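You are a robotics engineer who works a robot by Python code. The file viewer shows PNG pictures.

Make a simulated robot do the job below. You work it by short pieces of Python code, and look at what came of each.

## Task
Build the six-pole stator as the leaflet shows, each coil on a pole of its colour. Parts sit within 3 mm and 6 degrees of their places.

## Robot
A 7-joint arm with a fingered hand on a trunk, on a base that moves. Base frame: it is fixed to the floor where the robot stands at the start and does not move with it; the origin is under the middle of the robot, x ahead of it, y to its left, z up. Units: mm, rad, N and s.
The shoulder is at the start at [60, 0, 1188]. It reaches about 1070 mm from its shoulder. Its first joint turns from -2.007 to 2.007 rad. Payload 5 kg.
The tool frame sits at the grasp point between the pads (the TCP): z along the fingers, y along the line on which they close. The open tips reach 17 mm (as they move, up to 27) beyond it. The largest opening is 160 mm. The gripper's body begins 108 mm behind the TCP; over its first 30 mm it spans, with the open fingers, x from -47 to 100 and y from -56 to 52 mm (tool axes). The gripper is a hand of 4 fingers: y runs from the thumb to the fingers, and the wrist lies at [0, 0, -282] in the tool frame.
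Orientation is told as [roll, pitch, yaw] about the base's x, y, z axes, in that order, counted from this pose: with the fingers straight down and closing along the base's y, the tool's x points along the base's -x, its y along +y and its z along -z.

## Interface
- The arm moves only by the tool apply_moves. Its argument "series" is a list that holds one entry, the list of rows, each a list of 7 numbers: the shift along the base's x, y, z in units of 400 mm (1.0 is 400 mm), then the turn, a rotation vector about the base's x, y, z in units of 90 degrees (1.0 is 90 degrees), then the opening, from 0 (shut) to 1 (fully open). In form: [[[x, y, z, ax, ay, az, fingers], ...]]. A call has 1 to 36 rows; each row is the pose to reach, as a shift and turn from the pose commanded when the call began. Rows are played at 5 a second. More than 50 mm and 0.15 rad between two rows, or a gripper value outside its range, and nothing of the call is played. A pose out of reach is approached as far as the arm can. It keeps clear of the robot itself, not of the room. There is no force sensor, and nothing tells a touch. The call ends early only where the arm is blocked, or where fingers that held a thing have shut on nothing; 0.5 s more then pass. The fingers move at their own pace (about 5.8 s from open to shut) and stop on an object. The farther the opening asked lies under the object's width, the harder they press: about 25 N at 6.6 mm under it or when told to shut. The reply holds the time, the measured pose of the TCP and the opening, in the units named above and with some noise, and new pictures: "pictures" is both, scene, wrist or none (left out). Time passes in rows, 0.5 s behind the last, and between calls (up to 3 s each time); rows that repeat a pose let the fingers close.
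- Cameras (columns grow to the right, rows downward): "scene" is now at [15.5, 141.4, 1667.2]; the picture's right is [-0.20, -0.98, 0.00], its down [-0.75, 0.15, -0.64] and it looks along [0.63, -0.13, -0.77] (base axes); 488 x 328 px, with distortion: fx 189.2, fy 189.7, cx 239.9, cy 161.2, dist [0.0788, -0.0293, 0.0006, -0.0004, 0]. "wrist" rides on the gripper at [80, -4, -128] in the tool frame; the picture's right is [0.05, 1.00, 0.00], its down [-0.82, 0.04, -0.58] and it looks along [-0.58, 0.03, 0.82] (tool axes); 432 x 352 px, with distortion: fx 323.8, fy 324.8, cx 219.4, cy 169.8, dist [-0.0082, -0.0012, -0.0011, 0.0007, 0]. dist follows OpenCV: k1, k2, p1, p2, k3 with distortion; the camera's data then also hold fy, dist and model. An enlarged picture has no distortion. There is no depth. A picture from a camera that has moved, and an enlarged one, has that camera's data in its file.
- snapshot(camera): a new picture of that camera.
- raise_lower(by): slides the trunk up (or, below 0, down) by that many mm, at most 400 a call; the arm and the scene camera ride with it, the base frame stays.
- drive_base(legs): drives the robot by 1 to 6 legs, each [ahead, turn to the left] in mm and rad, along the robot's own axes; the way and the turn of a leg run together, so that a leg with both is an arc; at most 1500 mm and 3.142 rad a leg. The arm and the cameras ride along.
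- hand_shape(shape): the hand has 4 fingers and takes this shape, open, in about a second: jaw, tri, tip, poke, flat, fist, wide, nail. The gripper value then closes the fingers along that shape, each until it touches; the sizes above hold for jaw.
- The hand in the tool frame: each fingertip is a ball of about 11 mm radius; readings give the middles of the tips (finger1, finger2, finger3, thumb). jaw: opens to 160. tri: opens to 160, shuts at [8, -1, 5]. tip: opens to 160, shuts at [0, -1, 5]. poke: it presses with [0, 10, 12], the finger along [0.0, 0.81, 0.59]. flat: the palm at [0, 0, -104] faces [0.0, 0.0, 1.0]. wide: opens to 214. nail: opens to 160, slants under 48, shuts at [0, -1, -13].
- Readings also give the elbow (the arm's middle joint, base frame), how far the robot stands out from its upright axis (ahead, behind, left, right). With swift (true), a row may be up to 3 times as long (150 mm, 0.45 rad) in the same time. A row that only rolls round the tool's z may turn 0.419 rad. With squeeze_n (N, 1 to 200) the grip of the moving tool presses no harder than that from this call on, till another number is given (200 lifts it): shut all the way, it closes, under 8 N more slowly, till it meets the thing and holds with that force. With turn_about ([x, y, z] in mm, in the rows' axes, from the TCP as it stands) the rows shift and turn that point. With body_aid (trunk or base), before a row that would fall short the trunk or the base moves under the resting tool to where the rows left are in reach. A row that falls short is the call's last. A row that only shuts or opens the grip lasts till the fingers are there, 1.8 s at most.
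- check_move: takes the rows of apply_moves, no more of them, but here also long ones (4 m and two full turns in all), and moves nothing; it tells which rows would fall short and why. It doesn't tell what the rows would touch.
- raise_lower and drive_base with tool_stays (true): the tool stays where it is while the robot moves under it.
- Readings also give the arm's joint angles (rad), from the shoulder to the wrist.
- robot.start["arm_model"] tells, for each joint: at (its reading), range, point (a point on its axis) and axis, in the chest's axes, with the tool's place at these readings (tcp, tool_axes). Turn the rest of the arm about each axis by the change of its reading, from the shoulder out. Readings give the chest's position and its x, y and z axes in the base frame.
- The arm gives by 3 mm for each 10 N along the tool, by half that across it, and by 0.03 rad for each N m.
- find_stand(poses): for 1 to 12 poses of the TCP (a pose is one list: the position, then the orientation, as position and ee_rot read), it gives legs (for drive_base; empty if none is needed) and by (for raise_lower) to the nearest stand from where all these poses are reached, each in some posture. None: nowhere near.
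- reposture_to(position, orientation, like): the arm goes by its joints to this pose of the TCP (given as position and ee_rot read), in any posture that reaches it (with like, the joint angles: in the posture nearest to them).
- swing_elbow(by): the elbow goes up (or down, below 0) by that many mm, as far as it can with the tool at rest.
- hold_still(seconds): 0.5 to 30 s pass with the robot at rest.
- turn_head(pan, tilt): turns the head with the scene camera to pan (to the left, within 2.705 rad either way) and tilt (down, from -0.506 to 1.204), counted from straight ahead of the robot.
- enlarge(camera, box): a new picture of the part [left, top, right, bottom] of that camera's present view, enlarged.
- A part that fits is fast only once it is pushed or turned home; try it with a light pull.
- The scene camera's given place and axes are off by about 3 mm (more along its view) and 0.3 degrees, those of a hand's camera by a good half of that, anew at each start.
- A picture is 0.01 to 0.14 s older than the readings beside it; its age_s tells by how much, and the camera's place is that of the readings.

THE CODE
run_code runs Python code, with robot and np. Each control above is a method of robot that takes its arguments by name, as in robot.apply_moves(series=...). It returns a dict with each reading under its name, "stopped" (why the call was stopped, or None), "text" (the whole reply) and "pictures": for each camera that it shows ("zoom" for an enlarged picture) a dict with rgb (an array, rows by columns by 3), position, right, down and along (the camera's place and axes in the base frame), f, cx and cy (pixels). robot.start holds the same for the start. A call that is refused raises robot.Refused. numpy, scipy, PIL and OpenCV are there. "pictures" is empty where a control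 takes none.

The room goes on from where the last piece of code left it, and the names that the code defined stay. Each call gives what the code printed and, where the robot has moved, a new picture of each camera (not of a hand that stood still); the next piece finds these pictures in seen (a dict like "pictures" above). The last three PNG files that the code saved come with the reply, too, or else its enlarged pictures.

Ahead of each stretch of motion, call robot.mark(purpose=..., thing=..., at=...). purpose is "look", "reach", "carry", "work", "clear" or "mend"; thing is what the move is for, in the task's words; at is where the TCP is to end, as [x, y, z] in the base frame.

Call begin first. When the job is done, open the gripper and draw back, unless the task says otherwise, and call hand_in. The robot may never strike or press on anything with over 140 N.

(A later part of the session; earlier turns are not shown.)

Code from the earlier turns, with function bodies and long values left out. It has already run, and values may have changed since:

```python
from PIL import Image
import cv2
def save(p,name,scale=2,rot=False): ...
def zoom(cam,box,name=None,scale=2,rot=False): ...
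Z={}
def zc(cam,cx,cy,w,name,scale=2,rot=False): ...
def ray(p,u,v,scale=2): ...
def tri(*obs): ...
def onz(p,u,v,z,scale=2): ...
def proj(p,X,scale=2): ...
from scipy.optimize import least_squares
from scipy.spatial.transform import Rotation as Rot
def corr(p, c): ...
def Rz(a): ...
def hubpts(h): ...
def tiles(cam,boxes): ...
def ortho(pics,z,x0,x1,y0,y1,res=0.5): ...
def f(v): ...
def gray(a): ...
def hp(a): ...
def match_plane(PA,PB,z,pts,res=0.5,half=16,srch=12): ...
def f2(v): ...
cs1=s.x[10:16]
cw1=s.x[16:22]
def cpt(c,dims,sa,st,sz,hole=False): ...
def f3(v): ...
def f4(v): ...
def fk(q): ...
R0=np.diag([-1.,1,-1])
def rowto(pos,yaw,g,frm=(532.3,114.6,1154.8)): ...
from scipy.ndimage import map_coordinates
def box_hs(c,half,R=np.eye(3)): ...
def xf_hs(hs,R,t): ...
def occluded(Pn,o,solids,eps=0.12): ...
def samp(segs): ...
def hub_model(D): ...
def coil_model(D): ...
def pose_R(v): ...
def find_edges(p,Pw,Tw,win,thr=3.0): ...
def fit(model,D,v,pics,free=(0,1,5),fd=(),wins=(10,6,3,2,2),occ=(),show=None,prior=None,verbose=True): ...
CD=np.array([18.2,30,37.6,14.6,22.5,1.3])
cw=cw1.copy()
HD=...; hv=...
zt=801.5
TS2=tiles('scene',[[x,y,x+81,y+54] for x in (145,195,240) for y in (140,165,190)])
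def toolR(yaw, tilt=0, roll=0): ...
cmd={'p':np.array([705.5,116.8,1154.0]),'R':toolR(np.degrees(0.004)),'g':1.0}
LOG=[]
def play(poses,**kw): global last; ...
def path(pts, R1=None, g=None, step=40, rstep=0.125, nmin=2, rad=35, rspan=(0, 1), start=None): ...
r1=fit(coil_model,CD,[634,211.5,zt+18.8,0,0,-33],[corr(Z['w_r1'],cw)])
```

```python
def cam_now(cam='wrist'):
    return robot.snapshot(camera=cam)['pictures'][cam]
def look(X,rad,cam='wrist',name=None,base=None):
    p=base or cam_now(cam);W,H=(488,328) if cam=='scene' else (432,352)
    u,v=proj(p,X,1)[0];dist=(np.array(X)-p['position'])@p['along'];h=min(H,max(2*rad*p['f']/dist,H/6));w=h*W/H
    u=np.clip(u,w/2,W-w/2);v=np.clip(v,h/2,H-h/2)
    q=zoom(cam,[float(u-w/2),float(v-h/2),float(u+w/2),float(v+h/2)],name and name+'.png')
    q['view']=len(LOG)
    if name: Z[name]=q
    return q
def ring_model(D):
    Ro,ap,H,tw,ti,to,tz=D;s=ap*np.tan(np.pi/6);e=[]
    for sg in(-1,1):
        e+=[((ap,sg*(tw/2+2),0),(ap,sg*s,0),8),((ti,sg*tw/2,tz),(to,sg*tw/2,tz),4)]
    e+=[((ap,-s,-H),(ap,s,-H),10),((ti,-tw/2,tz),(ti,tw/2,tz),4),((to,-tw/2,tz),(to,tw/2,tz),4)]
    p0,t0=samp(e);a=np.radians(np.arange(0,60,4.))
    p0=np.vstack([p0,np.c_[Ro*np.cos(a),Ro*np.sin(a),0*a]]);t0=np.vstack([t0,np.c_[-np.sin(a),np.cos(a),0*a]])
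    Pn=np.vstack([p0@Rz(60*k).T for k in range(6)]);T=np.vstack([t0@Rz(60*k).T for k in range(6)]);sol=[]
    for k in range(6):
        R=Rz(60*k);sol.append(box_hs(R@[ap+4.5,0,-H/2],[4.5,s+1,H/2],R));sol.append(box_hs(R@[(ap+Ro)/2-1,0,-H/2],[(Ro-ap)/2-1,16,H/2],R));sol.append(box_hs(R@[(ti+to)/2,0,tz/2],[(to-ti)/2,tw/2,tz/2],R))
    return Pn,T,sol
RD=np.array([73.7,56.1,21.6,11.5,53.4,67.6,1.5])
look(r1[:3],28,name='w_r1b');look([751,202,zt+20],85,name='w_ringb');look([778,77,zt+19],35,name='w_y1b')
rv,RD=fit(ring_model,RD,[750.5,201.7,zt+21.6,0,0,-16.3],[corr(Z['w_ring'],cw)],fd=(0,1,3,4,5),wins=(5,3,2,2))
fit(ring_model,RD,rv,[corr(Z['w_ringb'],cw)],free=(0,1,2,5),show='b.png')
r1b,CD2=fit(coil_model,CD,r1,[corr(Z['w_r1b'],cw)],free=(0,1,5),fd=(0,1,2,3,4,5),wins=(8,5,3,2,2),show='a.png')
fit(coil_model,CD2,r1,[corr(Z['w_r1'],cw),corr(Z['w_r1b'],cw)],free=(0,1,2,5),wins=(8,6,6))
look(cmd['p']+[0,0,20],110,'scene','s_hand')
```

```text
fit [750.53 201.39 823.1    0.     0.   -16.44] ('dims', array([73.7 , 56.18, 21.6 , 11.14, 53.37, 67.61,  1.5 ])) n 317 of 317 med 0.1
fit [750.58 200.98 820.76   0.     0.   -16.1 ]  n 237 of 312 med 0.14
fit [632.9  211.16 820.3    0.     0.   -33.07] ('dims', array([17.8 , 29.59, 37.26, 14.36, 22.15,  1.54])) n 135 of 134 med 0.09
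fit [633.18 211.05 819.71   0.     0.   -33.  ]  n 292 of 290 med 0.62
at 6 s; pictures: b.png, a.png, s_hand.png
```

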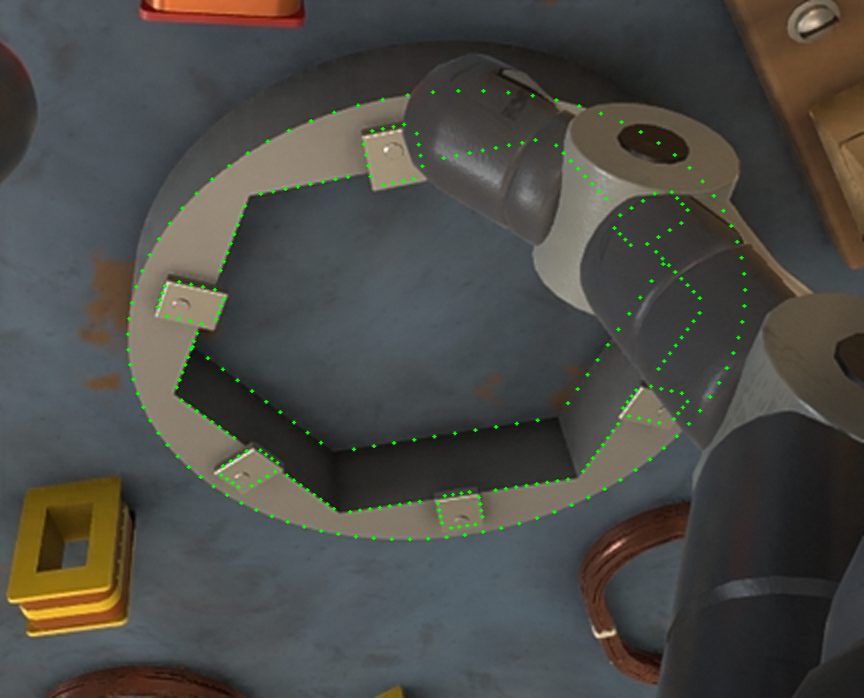

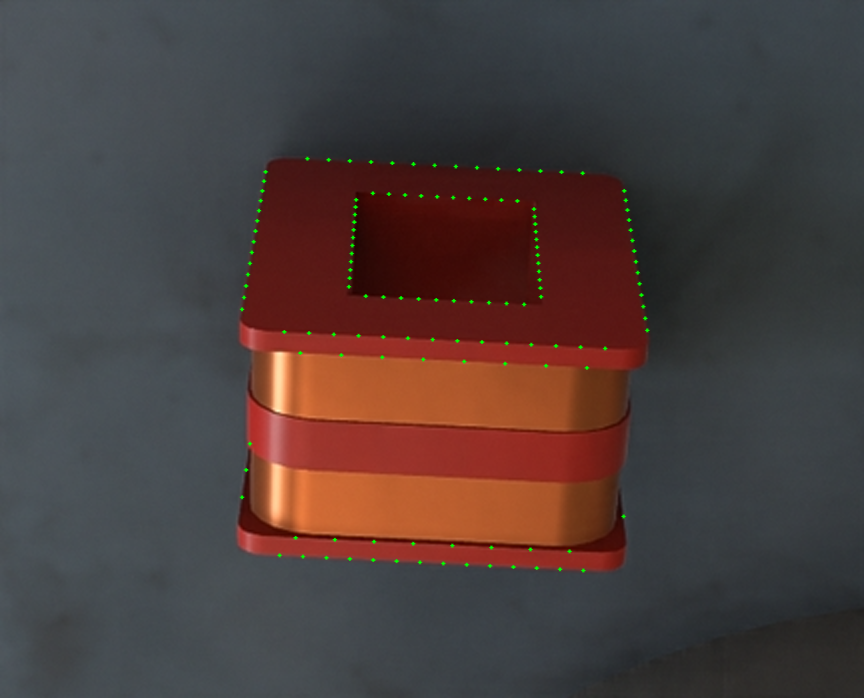

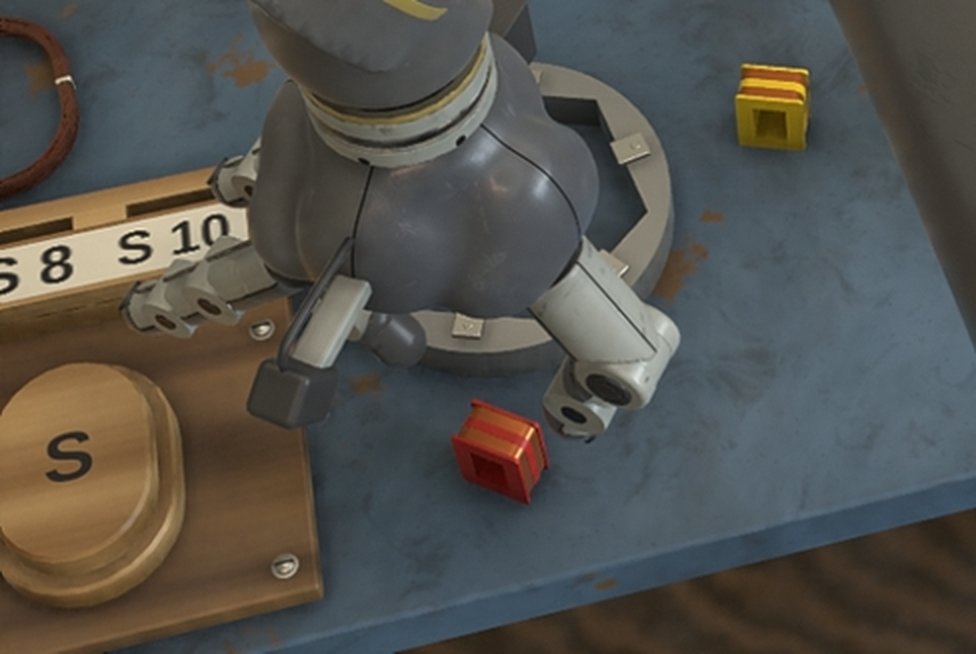

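```python
from scipy.sparse import lil_matrix
ST={'cw':cw.copy(),'cs':cs1.copy(),'zt':np.array([800.]),'HD':np.array([55.8,13.5,21.6,34.1,22,25.9,0.2,33.4]),'CD':CD2*1.007,'RD':RD*1.003,
 'hub':np.array([726.7,-56.8,850,-26.4]),'ring':np.array([751.3,201.7,-16.3]),'r1':np.array([634.1,211.5,-33.1]),'y1':np.array([778.6,77.3,-16.7]),
 'y2':np.array([934.4,106.7,15]),'b1':np.array([900.5,-91.8,-6.3]),'r2':np.array([678,-228.3,60]),'b2':np.array([774.7,-211.4,41.5])}
SIG={'cw':np.array([.17]*3+[1.7,1.7,2.5]),'cs':np.array([.3]*3+[3,3,4.5])}
def objstate(S,o):
    if o=='hub': h=S[o];return hub_model,S['HD'],np.array([h[0],h[1],h[2],0,0,h[3]])
    if o=='ring': h=S[o];return ring_model,S['RD'],np.array([h[0],h[1],S['zt'][0]+S['RD'][2],0,0,h[2]])
    h=S[o];return coil_model,S['CD'],np.array([h[0],h[1],S['zt'][0]+S['CD'][2]/2,0,0,h[2]])
def vcorr(p,n,piv):
    R=Rot.from_rotvec(np.radians(n[:3])).as_matrix();q=dict(p);c=np.array(p['position'])+piv*np.array(p['along'])
    for k in('right','down','along'): q[k]=R@p[k]
    q['position']=c+R@(np.array(p['position'])-c)+n[3:];return q
def camof(S,p,ck,vk):
    q=corr(p,S[ck]);return vcorr(q,S[vk],150 if ck=='cw' else 0) if vk in S else q
OBS=[]
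def finger_occ(r=None):
    r=r or last;Rm=Rot.from_euler('xyz',r['ee_rot']).as_matrix()@R0;o=[]
    for i,t in enumerate(r['fingertips']):
        sg=-1 if i==3 else 1;t=np.array(t)
        for dv,ra in(((0,0,0),12.5),((0,6,-6),12.5),((0,12,-12),13),((0,19,-20),17),((0,27,-32),16),((0,35,-45),20),((0,35,-65),20)):
            o.append(('s',np.array(r['position'])+Rm@(t+np.array(dv)*[1,sg,1]),ra))
    return o
def addobs(o,p,ck,vk,occ=(),wins=(12,8,5,3,2,2),show=None):
    if isinstance(p,str): p=Z[p]
    model,D,v=objstate(ST,o);q=camof(ST,p,ck,vk)
    v=fit(model,D,v,[q],free=(0,1,5),wins=wins[:3],occ=occ,verbose=False)
    print(o,vk,end=' ');v=fit(model,D,v,[q],free=(0,1,2,5),wins=wins[3:],occ=occ,show=show)
    Pm,Tm,sol=model(D);R=pose_R(v);Pw=Pm@R.T+v[:3]
    vis=~occluded(Pw,q['position'],[xf_hs(h,R,v[:3]) for h in sol]+list(occ));e,n,ok=find_edges(q,Pw,Tm@R.T,2.5);ok&=vis
    if vk not in ST: ST[vk]=np.zeros(6);SIG[vk]=np.array([.08]*3+[.5]*3)
    OBS.append(dict(o=o,p={k:p[k] for k in p if k not in('rgb','_f')},ck=ck,vk=vk,e=e[ok],n=n[ok],ok=ok))
_mc={}
def mpts(model,D):
    k=(model.__name__,D.tobytes())
    if k not in _mc:
        if len(_mc)>500:_mc.clear()
        _mc[k]=model(D)[0]
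    return _mc[k]
def ores(S,ob):
    model,D,v=objstate(S,ob['o']);W_=mpts(model,D)[ob['ok']]@pose_R(v).T+v[:3]
    return ((proj(camof(S,ob['p'],ob['ck'],ob['vk']),W_,1)-ob['e'])*ob['n']).sum(1)
def BA(it=6,quiet=False):
    keys=list(ST);idx={};n=0
    for k in keys: idx[k]=np.arange(n,n+len(ST[k]));n+=len(ST[k])
    for _ in range(it):
        A=np.eye(n)*1e-4;b=np.zeros(n)
        for k in SIG: A[idx[k],idx[k]]+=1/SIG[k]**2;b[idx[k]]-=ST[k]/SIG[k]**2
        for ob in OBS:
            r=ores(ST,ob);ks=[ob['o'],ob['ck'],ob['vk'],'zt',{'hub':'HD','ring':'RD'}.get(ob['o'],'CD')];J=[];I=[]
            for k in ks:
                for j in range(len(ST[k])):
                    S=dict(ST);S[k]=ST[k].copy();S[k][j]+=1e-3;J.append((ores(S,ob)-r)/1e-3);I.append(idx[k][j])
            J=np.array(J).T;w=1/(1+(r/0.5)**2)/0.8**2
            A[np.ix_(I,I)]+=J.T@(J*w[:,None]);b[I]-=J.T@(r*w)
        dx=np.linalg.solve(A,b)
        for k in keys: ST[k]=ST[k]+dx[idx[k]]
    sd=np.sqrt(np.diag(np.linalg.inv(A)))
    for k in keys:
        if not quiet or k in quiet: print(k,ST[k],'+-',sd[idx[k]])
    print([(o['o'],o['vk'],round(float(np.median(np.abs(ores(ST,o)))),2)) for o in OBS[-8:]])
for o,p in [('hub','w_hub'),('ring','w_ring'),('r1','w_r1'),('y1','w_y1'),('y2','w_y2'),('b1','w_b1')]: addobs(o,p,'cw','w0')
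addobs('hub','w_hub2','cw','w1')
for o,p in [('ring','w_ringb'),('r1','w_r1b'),('y1','w_y1b')]: addobs(o,p,'cw','w2',finger_occ())
for o,p in [('hub','s_hub'),('r1','s_r1'),('r2','s_b2r2'),('b2','s_b2r2')]: addobs(o,p,'cs','s0',wins=(5,4,3,2,2))
for o,p in [('hub','s_right'),('r1','s_board'),('ring','s_board'),('b1','s_right')]: addobs(o,p,'cs','s1',wins=(5,4,3,2,2))
BA()
```

```text
hub w0 fit [726.3  -56.59 850.63   0.     0.   -26.39]  n 487 of 488 med 0.38
ring w0 fit [751.41 201.66 821.74   0.     0.   -16.44]  n 318 of 317 med 0.11
r1 w0 fit [632.62 210.79 822.59   0.     0.   -33.14]  n 160 of 156 med 0.05
y1 w0 fit [774.8   77.61 824.02   0.     0.   -17.38]  n 158 of 156 med 0.12
y2 w0 fit [928.5  106.64 823.89   0.     0.    14.5 ]  n 169 of 165 med 0.16
b1 w0 fit [895.19 -89.57 824.19   0.     0.    -6.54]  n 168 of 164 med 0.2
hub w1 fit [725.43 -57.03 850.32   0.     0.   -26.42]  n 376 of 478 med 0.2
ring w2 fit [751.19 200.8  820.14   0.     0.   -16.1 ]  n 210 of 223 med 0.12
r1 w2 fit [633.38 210.87 818.95   0.     0.   -33.06]  n 136 of 134 med 0.1
y1 w2 fit [776.32  78.33 819.55   0.     0.   -17.44]  n 168 of 166 med 0.17
hub s0 fit [726.12 -56.61 850.7    0.     0.   -26.57]  n 484 of 488 med 0.34
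r1 s0 fit [626.73 210.79 828.37   0.     0.   -33.35]  n 151 of 156 med 0.11
r2 s0 fit [ 674.98 -226.78  828.46    0.      0.     59.8 ]  n 159 of 158 med 0.1
b2 s0 fit [ 768.49 -208.62  826.12    0.      0.     40.57]  n 144 of 156 med 0.14
hub s1 fit [726.07 -56.22 850.82   0.     0.   -26.52]  n 476 of 488 med 0.22
r1 s1 fit [628.83 210.68 829.1    0.     0.   -33.58]  n 154 of 156 med 0.11
ring s1 fit [751.03 201.52 822.48   0.     0.   -16.47]  n 205 of 311 med 0.13
b1 s1 fit [893.08 -89.45 827.15   0.     0.    -5.33]  n 167 of 164 med 0.21
cw [-0.09 -0.15 -0.08 -0.24 -2.37 -1.13] +- [0.05 0.08 0.1  0.96 1.25 1.74]
cs [ 0.19  0.34 -0.06  0.16 -2.73 -3.56] +- [0.07 0.09 0.1  1.54 1.47 2.17]
zt [798.09] +- [2.04]
HD [55.83 13.51 21.44 34.19 22.02 25.93  0.68 33.46] +- [0.12 0.04 0.1  0.08 0.07 0.06 0.05 0.07]
CD [18.14 30.2  38.13 14.72 22.77  1.59] +- [0.04 0.06 0.08 0.04 0.07 0.02]
RD [74.21 56.56 21.97 11.72 53.49 68.02  2.52] +- [0.15 0.11 0.1  0.09 0.12 0.15 0.08]
hub [724.31 -57.2  849.9  -26.5 ] +- [1.09 1.02 2.06 0.12]
ring [750.46 201.49 -16.51] +- [1.   0.97 0.12]
r1 [632.79 211.62 -33.29] +- [0.98 0.96 0.13]
y1 [777.5   76.62 -17.53] +- [1.   0.97 0.15]
y2 [933.37 105.92  14.46] +- [1.11 1.09 0.24]
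b1 [899.6  -93.22  -6.49] +- [1.18 1.13 0.2 ]
r2 [ 680.51 -231.81   59.79] +- [3.58 2.26 0.22]
b2 [ 773.96 -212.84   40.64] +- [1.26 1.16 0.26]
w0 [-0.06 -0.01  0.03 -0.3  -0.17 -0.5 ] +- [0.05 0.05 0.05 0.4  0.4  0.37]
w1 [-0.01 -0.08  0.05  0.25 -0.12  0.18] +- [0.06 0.06 0.05 0.42 0.41 0.39]
w2 [ 0.05  0.03 -0.09  0.02  0.3   0.23] +- [0.05 0.05 0.05 0.45 0.46 0.44]
s0 [ 0.    0.   -0.01  0.28 -0.14 -0.27] +- [0.06 0.06 0.06 0.44 0.47 0.42]
s1 [-0.03 -0.01 -0.01 -0.25  0.13  0.35] +- [0.06 0.06 0.06 0.44 0.47 0.42]
[('hub', 's0', 0.2), ('r1', 's0', 0.12), ('r2', 's0', 0.12), ('b2', 's0', 0.15), ('hub', 's1', 0.17), ('r1', 's1', 0.15), ('ring', 's1', 0.11), ('b1', 's1', 0.22)]
at 6 s; pictures: none, as the robot has not moved
```

```python
PIN=np.array([0,-1.2,4.9]);ROLL=2.0
def grasp_pose(o,h=25,off=0,yaw=None,tilt=0):
    x,y,a=ST[o];a=a if yaw is None else yaw;R=toolR(a,tilt,ROLL)
    return np.array([x,y,ST['zt'][0]+h])+Rz(a)@[off,0,0]-R@PIN,R
gp,gR=grasp_pose('r1');gp=gp+[0.4,0.2,0]
ps=path([gp],gR,44/160,nmin=5)
r=play(ps+[(gp,gR,0.0)],squeeze_n=15)
look(objstate(ST,'r1')[2][:3],45,name='w_r1c')
```

```text
rows 6 t 9.1 stopped None pos [633.6, 212.5, 827.6] err [-0.15 -0.18 -0.43] [-0.01  0.08 -0.11] gap 23.5 
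 tips [[29.8, 111.1, -3.3], [0.6, 22.6, 6.0], [-30.1, 106.5, -0.5], [0.0, -25.9, 3.3]] q [-0.368, 0.681, 0.115, 2.115, -0.26, 0.375, -0.468] trunk [-797.0, 193.0]
at 9 s; pictures: scene, wrist, w_r1c.png
```

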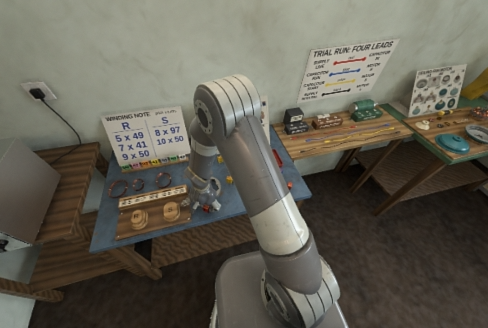

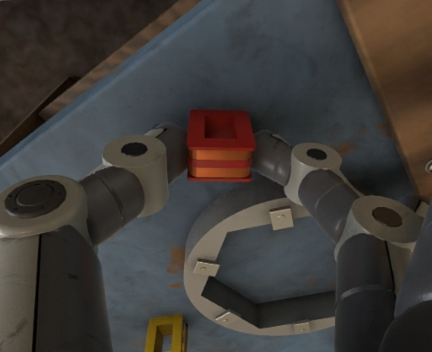

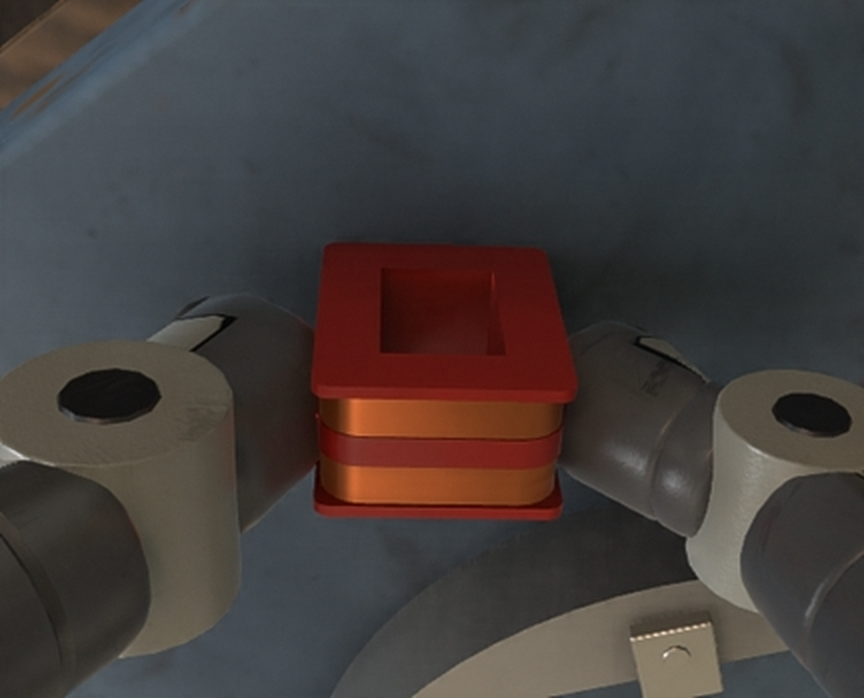

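```python
def meas_coil(p,v0,show=None,wins=(12,8,5,3,2,2),occ=None):
    return fit(coil_model,ST['CD'],v0,[corr(p,ST['cw'])],free=range(6),wins=wins,show=show,occ=occ or ())
v=meas_coil(Z['w_r1c'],objstate(ST,'r1')[2])
def T_of(v): T=np.eye(4);T[:3,:3]=pose_R(v);T[:3,3]=v[:3];return T
def v_of(T):
    R=T[:3,:3];s=least_squares(lambda a:(pose_R([0,0,0,*a])-R).ravel(),[0,0,np.degrees(np.arctan2(R[1,0],R[0,0]))]);return np.r_[T[:3,3],s.x]
def Tcmd(): T=np.eye(4);T[:3,:3]=cmd['R'];T[:3,3]=cmd['p'];return T
G=np.linalg.inv(Tcmd())@T_of(v);print('coil in tool',G[:3,3])
def seat(k,rad,yaw,hub=None,dz=0):
    h=ST['hub'] if hub is None else hub;th=h[3]+60*k;yaw=th+180*np.round((yaw-th)/180)
    return np.r_[np.array([h[0],h[1],h[2]-ST['HD'][2]/2+dz])+Rz(th)@[rad,0,0],0,0,yaw]
def tcp_for(v): T=T_of(v)@np.linalg.inv(G);return T[:3,3],T[:3,:3]
tp,tR=tcp_for(seat(2,72,-86))
robot.mark(purpose='carry',thing='first red coil',at=[float(x) for x in tcp_for(seat(2,43.2,-86))[0]])
p0=cmd['p']
r=play(path([p0+[0,0,62],[tp[0],tp[1]+8,890],tp],tR,0.0,step=32,rspan=(0.08,0.88)))
def two_looks(tag):
    b=cam_now();vc=v_of(Tcmd()@G)
    pc=look(vc[:3],30,name='c_'+tag,base=b);ph=look(ST['hub'][:3],68,name='h_'+tag,base=b);return pc,ph,vc
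pc,ph,vc=two_looks('r1a')
```

```text
fit [632.44 211.49 818.89  -0.1   -0.4  -33.04]  n 142 of 140 med 0.12
coil in tool [ 0.44 -2.03  9.07]
rows 14 t 12.6 stopped None pos [720.8, 13.5, 848.1] err [-0.84 -0.76 -0.22] [-0.06  0.03 -0.22] gap 23.5 
 tips [[29.8, 95.4, 3.4], [0.6, 22.6, 6.0], [-29.7, 102.1, 1.7], [0.0, -25.9, 3.3]] q [-0.072, 0.672, -0.058, 2.021, -0.019, 0.48, -0.239] trunk [-797.0, 193.0]
at 13 s; pictures: scene, wrist, c_r1a.png, h_r1a.png
```

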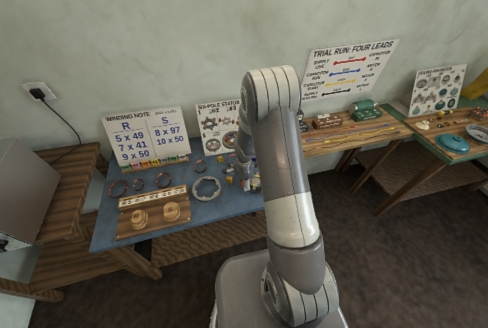

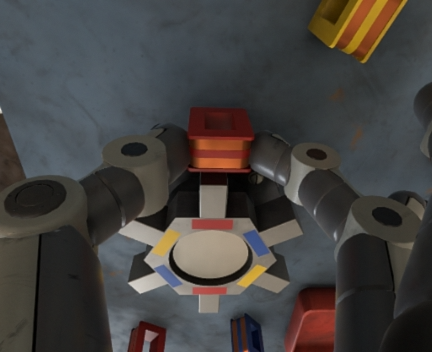

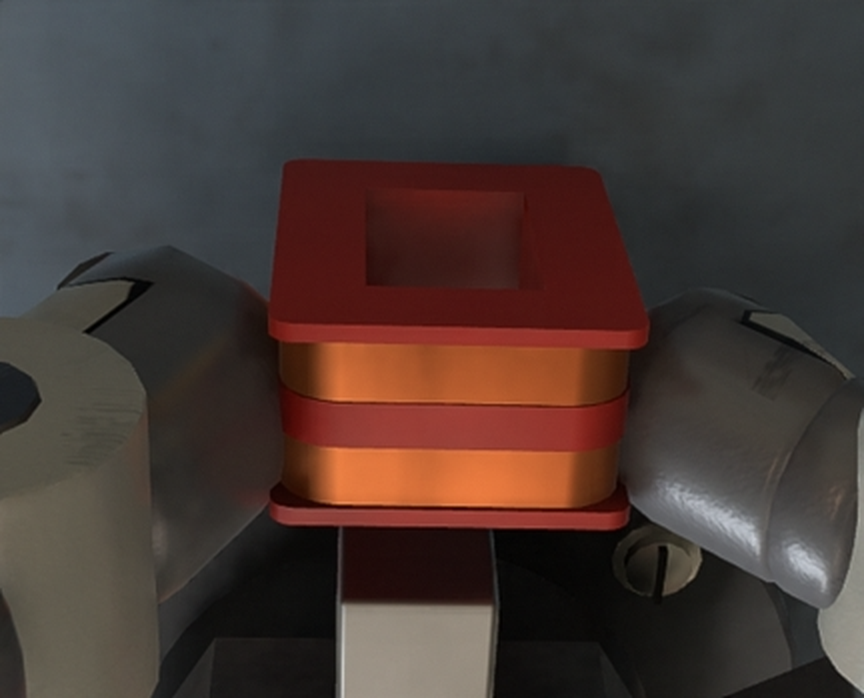

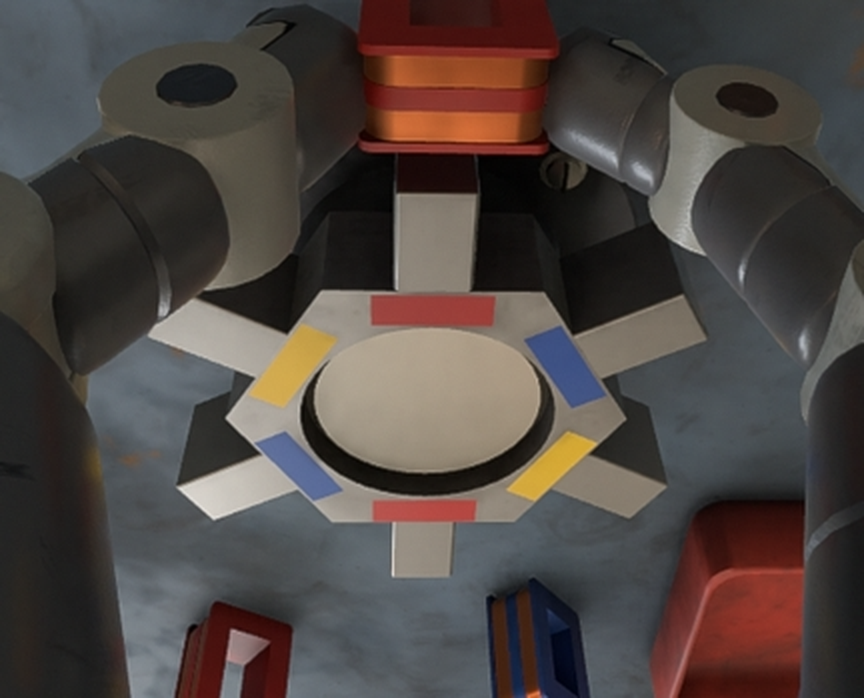

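```python
def coil_occ(v): return [box_hs(v[:3],ST['CD'][:3]/2+0.7,pose_R(v))]
vc=meas_coil(pc,vc)
addobs('hub',ph,'cw','w4',finger_occ()+coil_occ(vc),show='a.png')
BA(3,quiet=['cw','zt','HD','CD','hub','w4','w2'])
def rel(k,pc,ph,vc,extra=(),show=True):
    global G
    vc=meas_coil(pc,vc,show='b.png' if show else None)
    vh=fit(hub_model,ST['HD'],objstate(ST,'hub')[2],[corr(ph,ST['cw']),corr(pc,ST['cw'])],free=range(6),wins=(12,8,5,3,2,2),occ=finger_occ()+coil_occ(vc)+list(extra),show='a.png' if show else None)
    Tp=T_of(vh)@T_of([0,0,-ST['HD'][2]/2,0,0,60*k]);Tr=np.linalg.inv(Tp)@T_of(vc)
    flip=Tr[0,0]<0
    e=v_of(Tr@T_of([0,0,0,0,0,180 if flip else 0]))
    G=np.linalg.inv(Tcmd())@T_of(vc)
    print('coil in pole frame: radial,side,up,roll,pitch,yaw',e,'| in tool',G[:3,3])
    return Tp,flip,e
Tp,flip,e=rel(2,pc,ph,vc)
```

```text
fit [720.56  15.73 841.95  -0.74  -1.38 -86.97]  n 70 of 151 med 0.23
hub w4 fit [722.58 -57.98 849.47   0.     0.   -26.54]  n 406 of 416 med 0.21
cw [-0.09 -0.17 -0.05  0.33 -3.12 -1.98] +- [0.05 0.08 0.09 0.53 1.1  1.6 ]
zt [798.02] +- [1.99]
HD [55.85 13.5  21.45 34.21 22.03 25.95  0.65 33.48] +- [0.09 0.04 0.09 0.06 0.06 0.05 0.04 0.06]
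CD [18.16 30.22 38.15 14.73 22.79  1.59] +- [0.04 0.06 0.07 0.04 0.07 0.02]
hub [723.22 -56.76 849.95 -26.55] +- [0.53 0.55 1.96 0.11]
w2 [ 0.05  0.04 -0.1  -0.24 -0.01  0.07] +- [0.05 0.05 0.04 0.33 0.32 0.36]
w4 [-0.01  0.01  0.02  0.23  0.09  0.17] +- [0.06 0.06 0.05 0.46 0.46 0.38]
[('r1', 's0', 0.12), ('r2', 's0', 0.12), ('b2', 's0', 0.15), ('hub', 's1', 0.18), ('r1', 's1', 0.14), ('ring', 's1', 0.11), ('b1', 's1', 0.23), ('hub', 'w4', 0.19)]
fit [720.97  16.85 842.2   -0.76  -1.4  -87.01]  n 71 of 151 med 0.25
fit [722.91 -56.92 849.72   0.04  -0.08 -26.48]  n 419 of 826 med 0.18
coil in pole frame: radial,side,up,roll,pitch,yaw [73.75 -2.57  3.21  0.85  1.39 -0.53] | in tool [ 2.57 -0.75  6.11]
at 13 s; pictures: b.png, a.png
```

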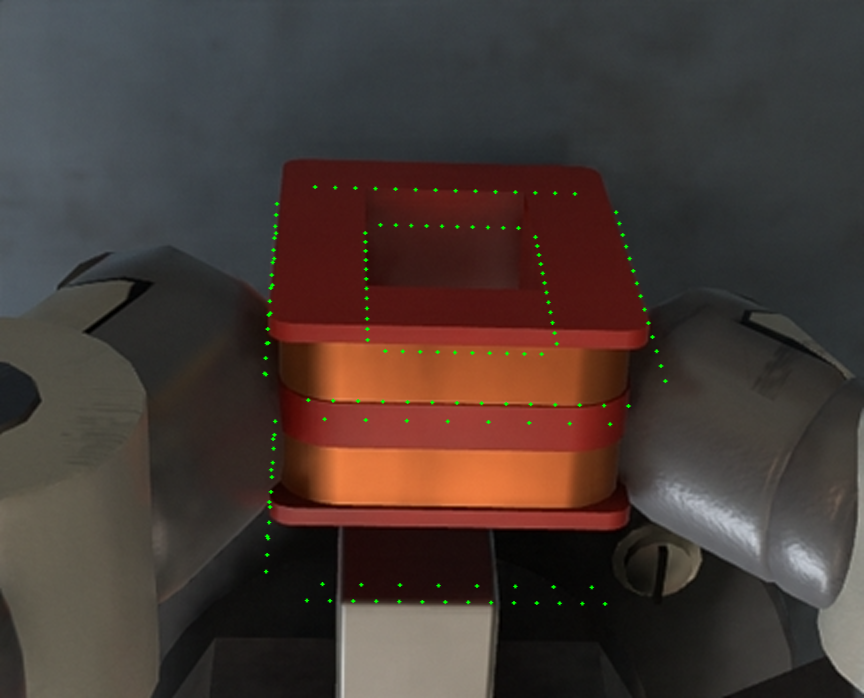

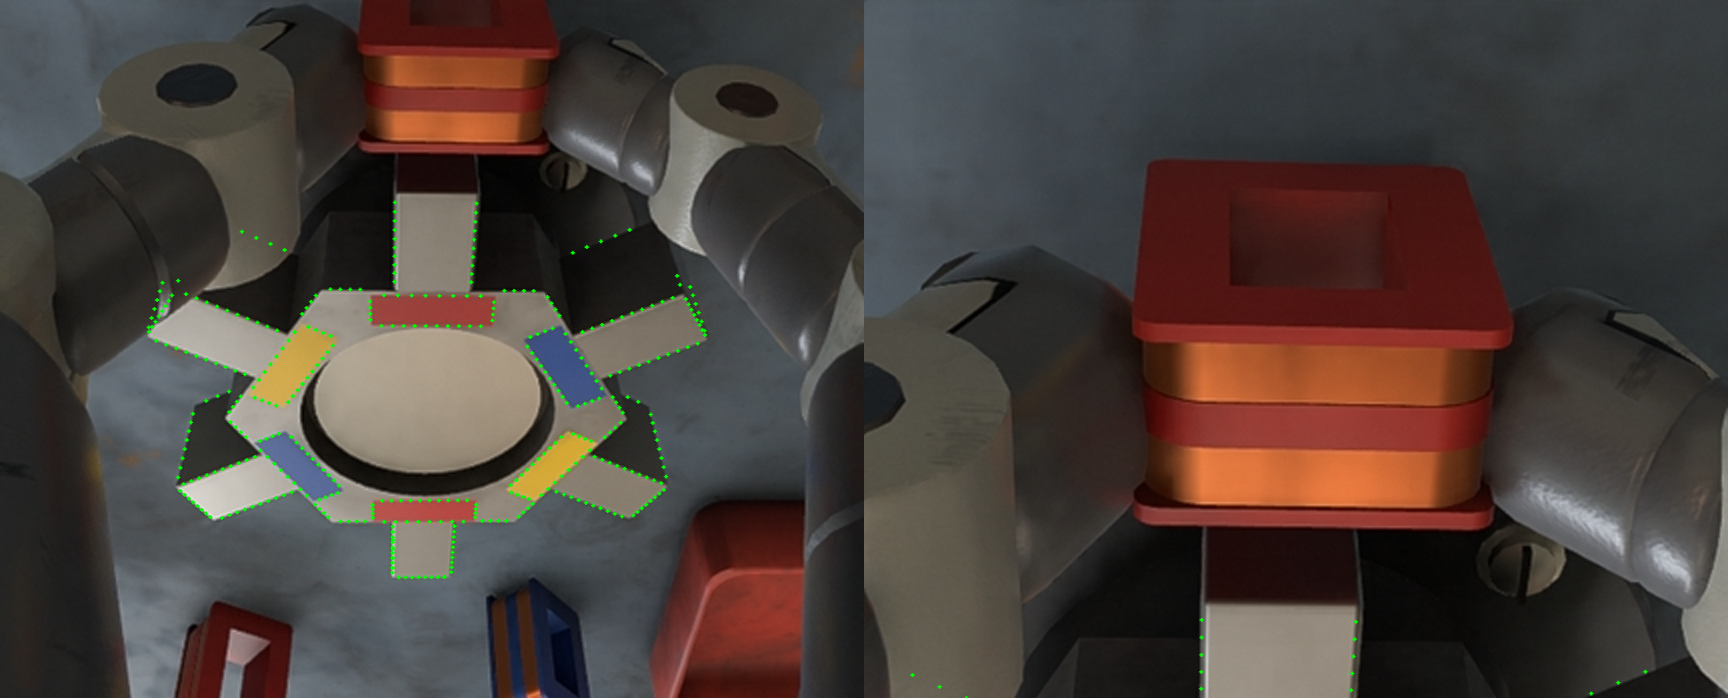

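```python
def score(model,D,v,p,occ=()):
    Pm,Tm,sol=model(D);R=pose_R(v);Pw=Pm@R.T+v[:3]
    vis=~occluded(Pw,p['position'],[xf_hs(h,R,v[:3]) for h in sol]+list(occ));e,n,ok=find_edges(p,Pw,Tm@R.T,2)
    r=((proj(p,Pw,1)-e)*n).sum(1);return (ok&vis&(np.abs(r)<0.5)).sum()/max(vis.sum(),1)
def meas_coil(p,v0,show=None,occ=(),tries=40,good=0.8,spread=(1.5,1.5,1.5,2,7,2)):
    q=corr(p,ST['cw']);rng=np.random.default_rng(0);best=(-1,None)
    for i in range(tries):
        v=np.array(v0,float)+(rng.normal(size=6)*spread if i else 0)
        try: v=fit(coil_model,ST['CD'],v,[q],free=range(6),wins=(20,12,8,5,3,2),occ=occ,verbose=False)
        except Exception as ex: continue
        sc=score(coil_model,ST['CD'],v,q,occ)
        if sc>best[0]: best=(sc,v)
        if sc>good: break
    print('score',round(best[0],2),'tries',i+1,end=' ')
    return fit(coil_model,ST['CD'],best[1],[q],free=range(6),wins=(2,2),occ=occ,show=show)
vc0=seat(2,72,-86)+[-1,0,0,0,-5,0]
Tp,flip,e=rel(2,pc,ph,vc0)
```

```text
score 0.82 tries 3 fit [720.98  15.92 831.94  -0.37  -4.99 -86.8 ]  n 131 of 144 med 0.12
fit [722.9  -56.94 849.72   0.1   -0.07 -26.45]  n 450 of 856 med 0.2
coil in pole frame: radial,side,up,roll,pitch,yaw [72.82 -2.55 -7.13  0.48  5.04 -0.35] | in tool [ 1.58 -1.16 16.36]
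at 13 s; pictures: b.png, a.png
```

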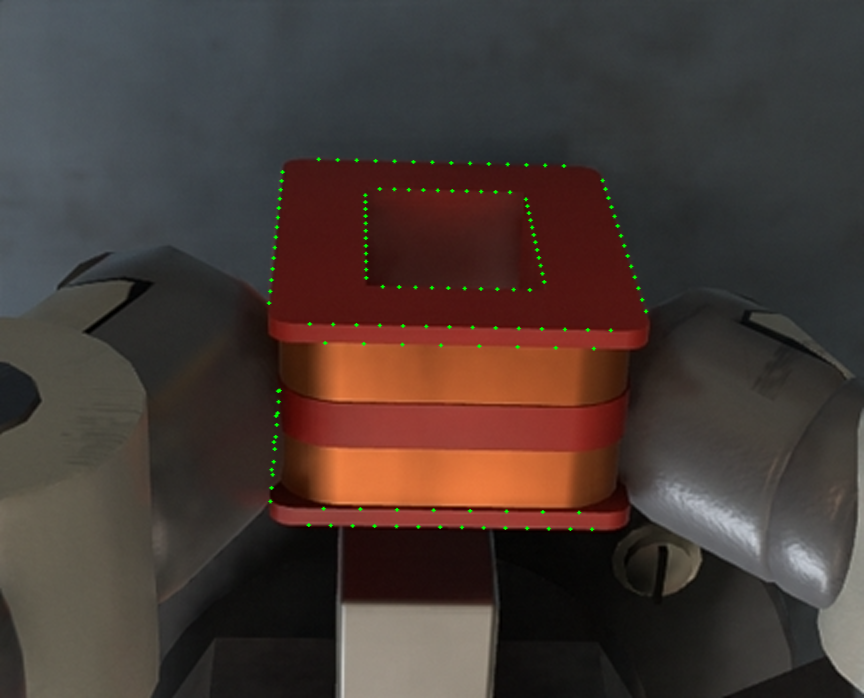

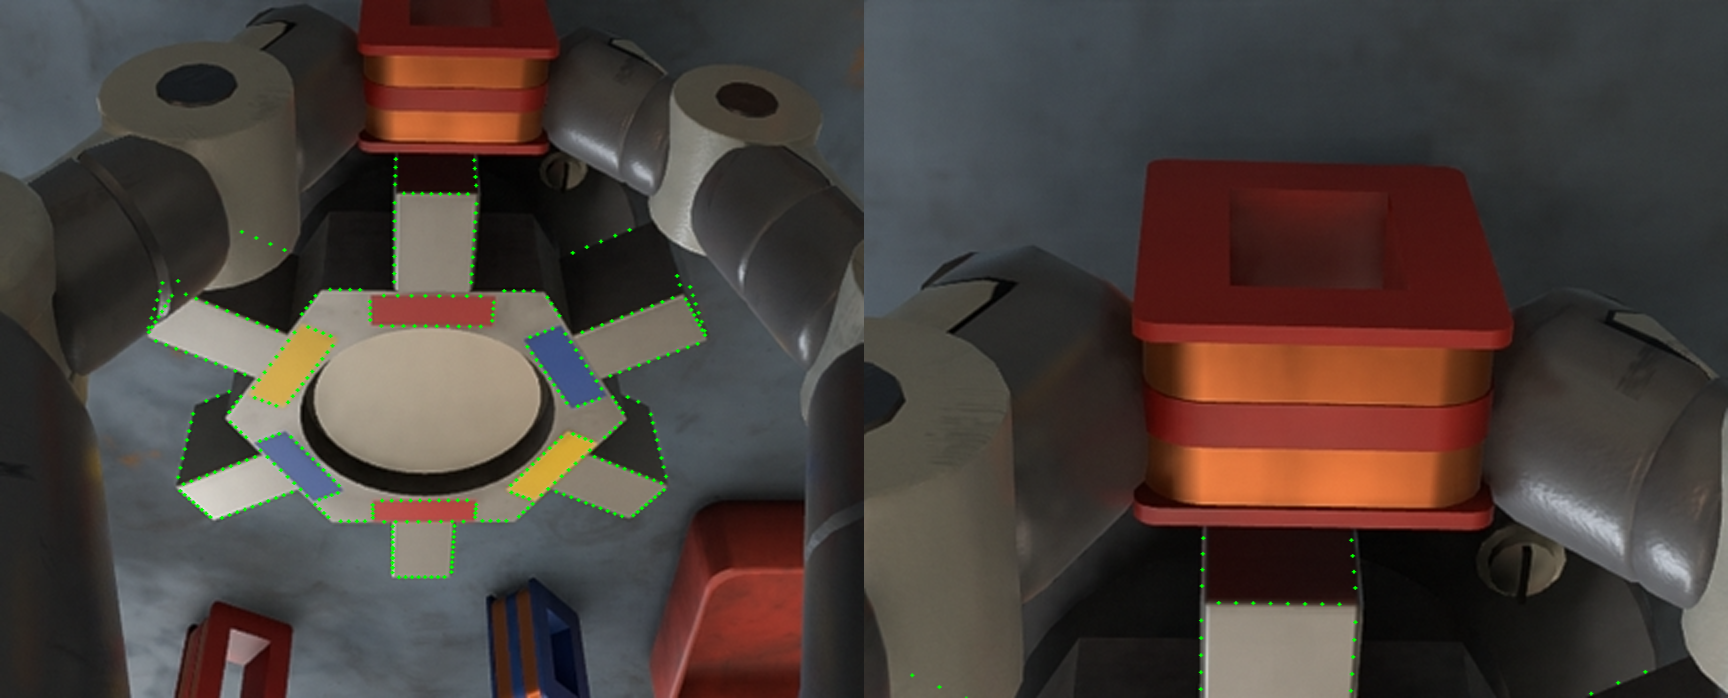

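```python
print(robot.snapshot(camera='wrist')['text'])
pc,ph,vc=two_looks('r1b')
Tp,flip,e=rel(2,pc,ph,vc,show=False)
print(pc['age_s'],Z['w_r1c']['age_s'])
meas_coil(Z['w_r1c'],objstate(ST,'r1')[2],show='a.png')
look(cmd['p'],70,'scene','s_hand')
```

```text
taken
score 0.83 tries 1 fit [720.98  15.9  831.89  -0.4   -4.98 -86.82]  n 129 of 144 med 0.13
fit [722.92 -56.97 849.74   0.03  -0.02 -26.53]  n 442 of 858 med 0.2
coil in pole frame: radial,side,up,roll,pitch,yaw [72.85 -2.46 -7.15  0.43  4.99 -0.29] | in tool [ 1.56 -1.17 16.41]
0.026 0.02
score 0.94 tries 1 fit [631.82 212.46 819.08  -0.09  -0.41 -33.07]  n 142 of 140 med 0.12
at 13 s; pictures: h_r1b.png, a.png, s_hand.png
```

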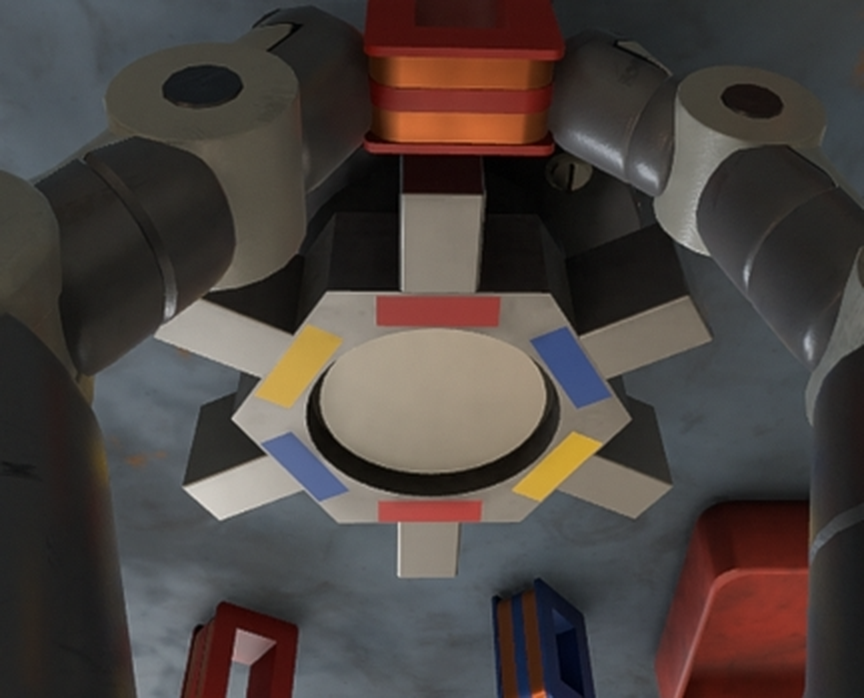

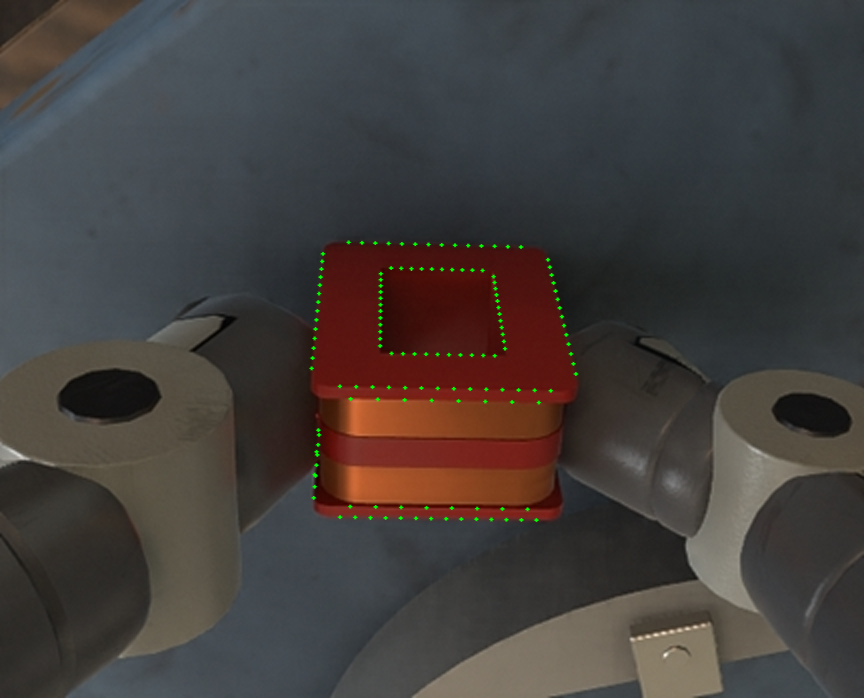

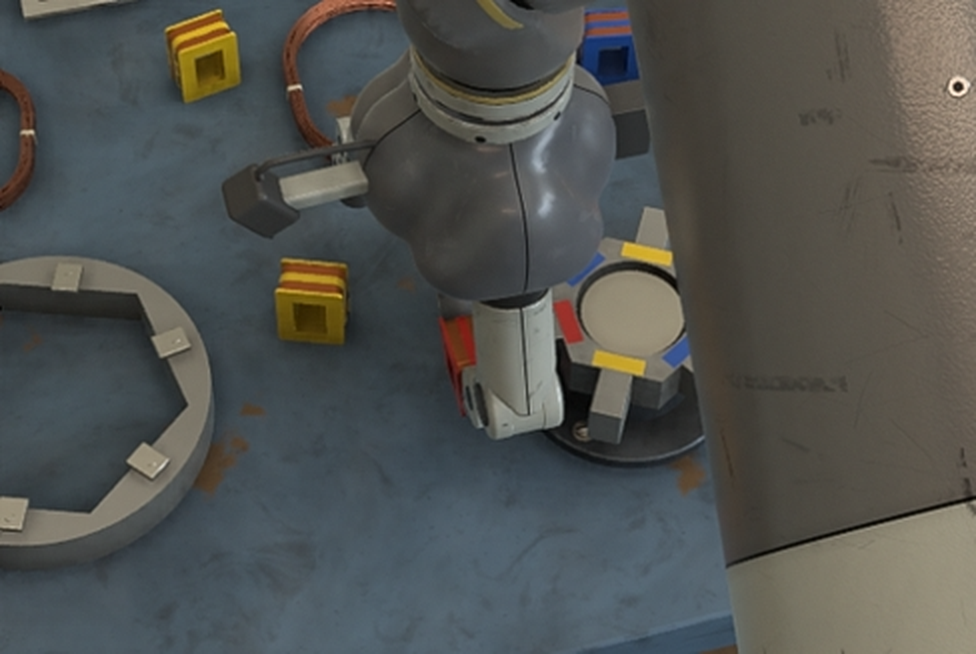

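```python
def aim(Tp,flip,rad,side=0,up=0):
    T=Tp@T_of([rad,side,up,0,0,180 if flip else 0])@np.linalg.inv(G);return T[:3,3],T[:3,:3]
tp,tR=aim(Tp,flip,67.5)
r=play(path([tp],tR,nmin=3))
pc,ph,vc=two_looks('r1c')
Tp,flip,e=rel(2,pc,ph,vc)
```

```text
rows 3 t 13.5 stopped None pos [720.0, 8.0, 856.5] err [0.53 0.65 1.24] [-0.11 -0.22  0.02] gap 23.5 
 tips [[29.8, 95.4, 3.4], [0.6, 22.6, 6.0], [-29.7, 102.1, 1.7], [0.0, -25.9, 3.3]] q [0.089, 0.653, 0.052, 2.032, 0.03, 0.494, -0.372] trunk [-797.0, 193.0]
score 0.88 tries 1 fit [720.79  11.74 841.42   0.17  -0.01 -86.07]  n 138 of 144 med 0.14
fit [723.98 -56.05 850.61  -0.01   0.06 -26.49]  n 393 of 770 med 0.16
coil in pole frame: radial,side,up,roll,pitch,yaw [67.85 -0.97  1.51 -0.23  0.03  0.42] | in tool [ 2.98  0.96 14.24]
at 14 s; pictures: scene, wrist, h_r1c.png, b.png, a.png
```

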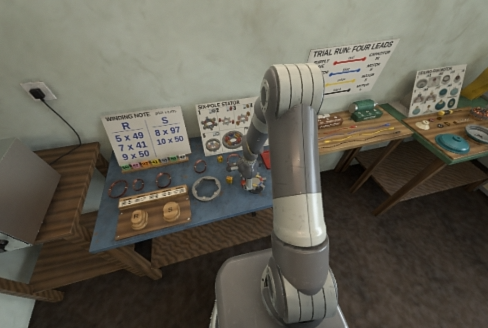

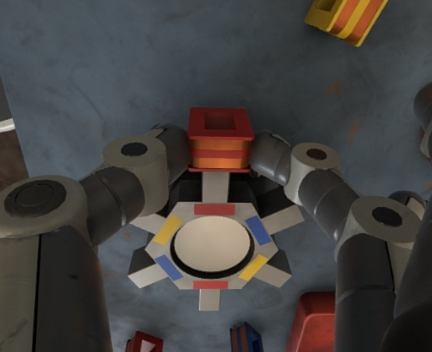

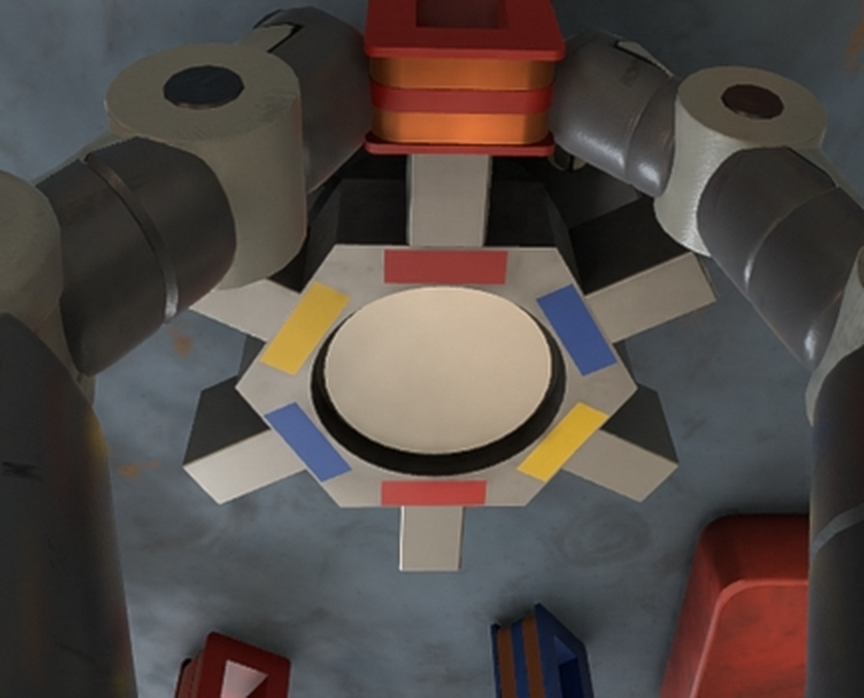

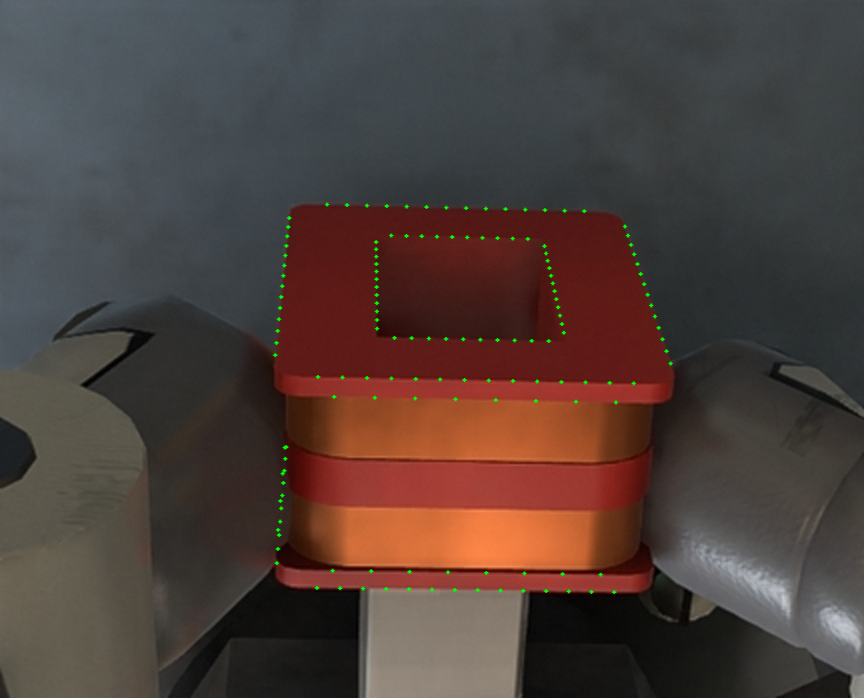

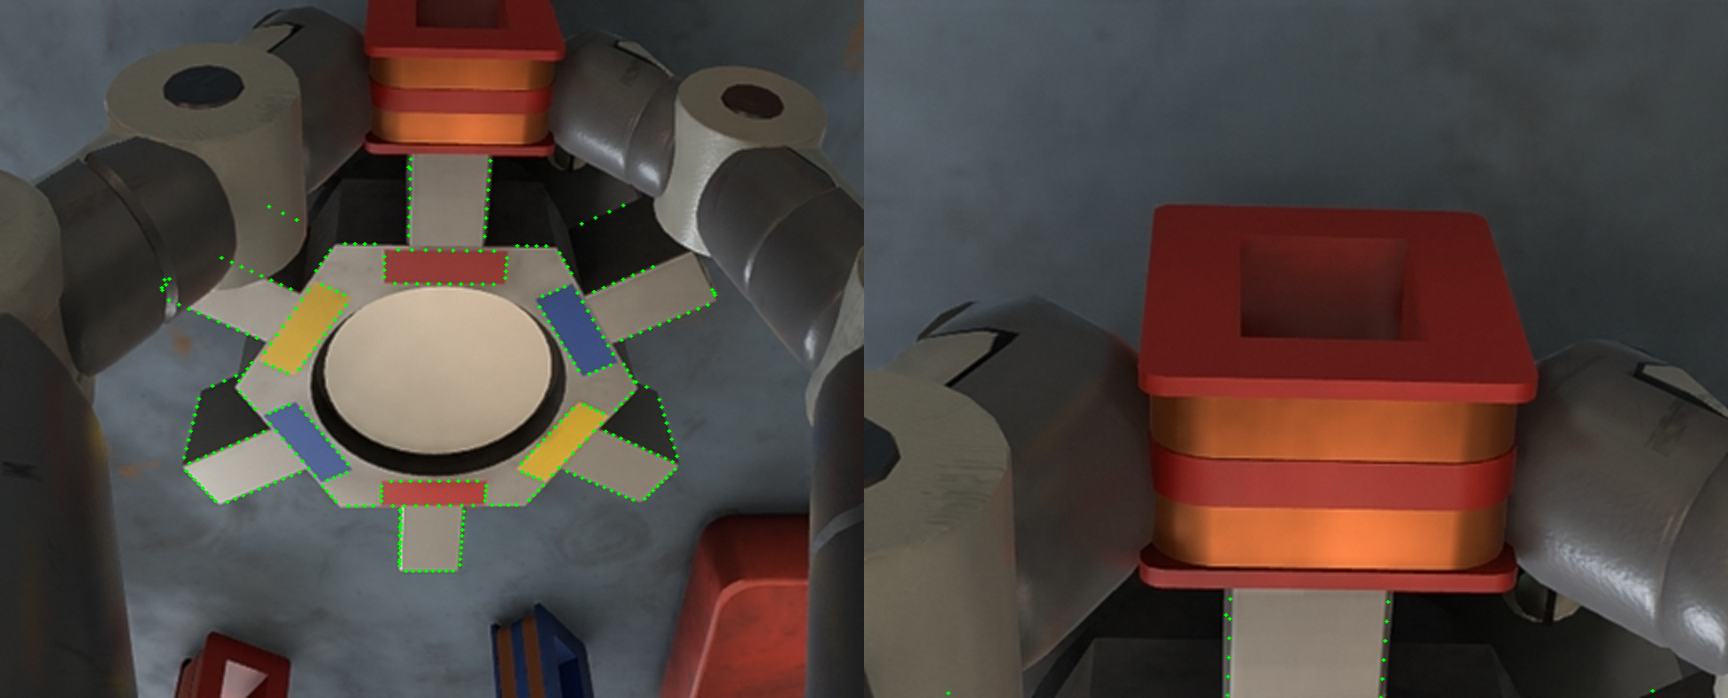

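```python
for i in range(3):
    pc,ph,vc=two_looks('r1d')
    Tp,flip,e=rel(2,pc,ph,vc,show=False)
print(pc['position'],Z['c_r1c']['position'])
import os
```

```text
score 0.87 tries 1 fit [720.79  11.72 841.38   0.18   0.02 -86.12]  n 137 of 144 med 0.13
fit [723.98 -56.05 850.61  -0.01   0.06 -26.49]  n 393 of 770 med 0.16
coil in pole frame: radial,side,up,roll,pitch,yaw [67.84 -0.99  1.47 -0.23  0.    0.37] | in tool [ 2.96  0.96 14.27]
score 0.88 tries 1 fit [720.79  11.74 841.38   0.19   0.01 -86.12]  n 137 of 144 med 0.11
fit [723.98 -56.06 850.61  -0.01   0.06 -26.49]  n 392 of 770 med 0.16
coil in pole frame: radial,side,up,roll,pitch,yaw [67.86 -0.97  1.48 -0.25  0.01  0.37] | in tool [ 2.98  0.96 14.28]
score 0.9 tries 1 fit [720.79  11.74 841.38   0.17   0.02 -86.14]  n 138 of 144 med 0.13
fit [723.98 -56.06 850.61  -0.01   0.06 -26.5 ]  n 391 of 770 med 0.16
coil in pole frame: radial,side,up,roll,pitch,yaw [67.86 -0.97  1.47 -0.23  0.    0.36] | in tool [ 2.98  0.96 14.28]
[706.6  75.7 992.3] [706.6  75.7 992.3]
at 14 s; pictures: c_r1d.png, h_r1d.png
```

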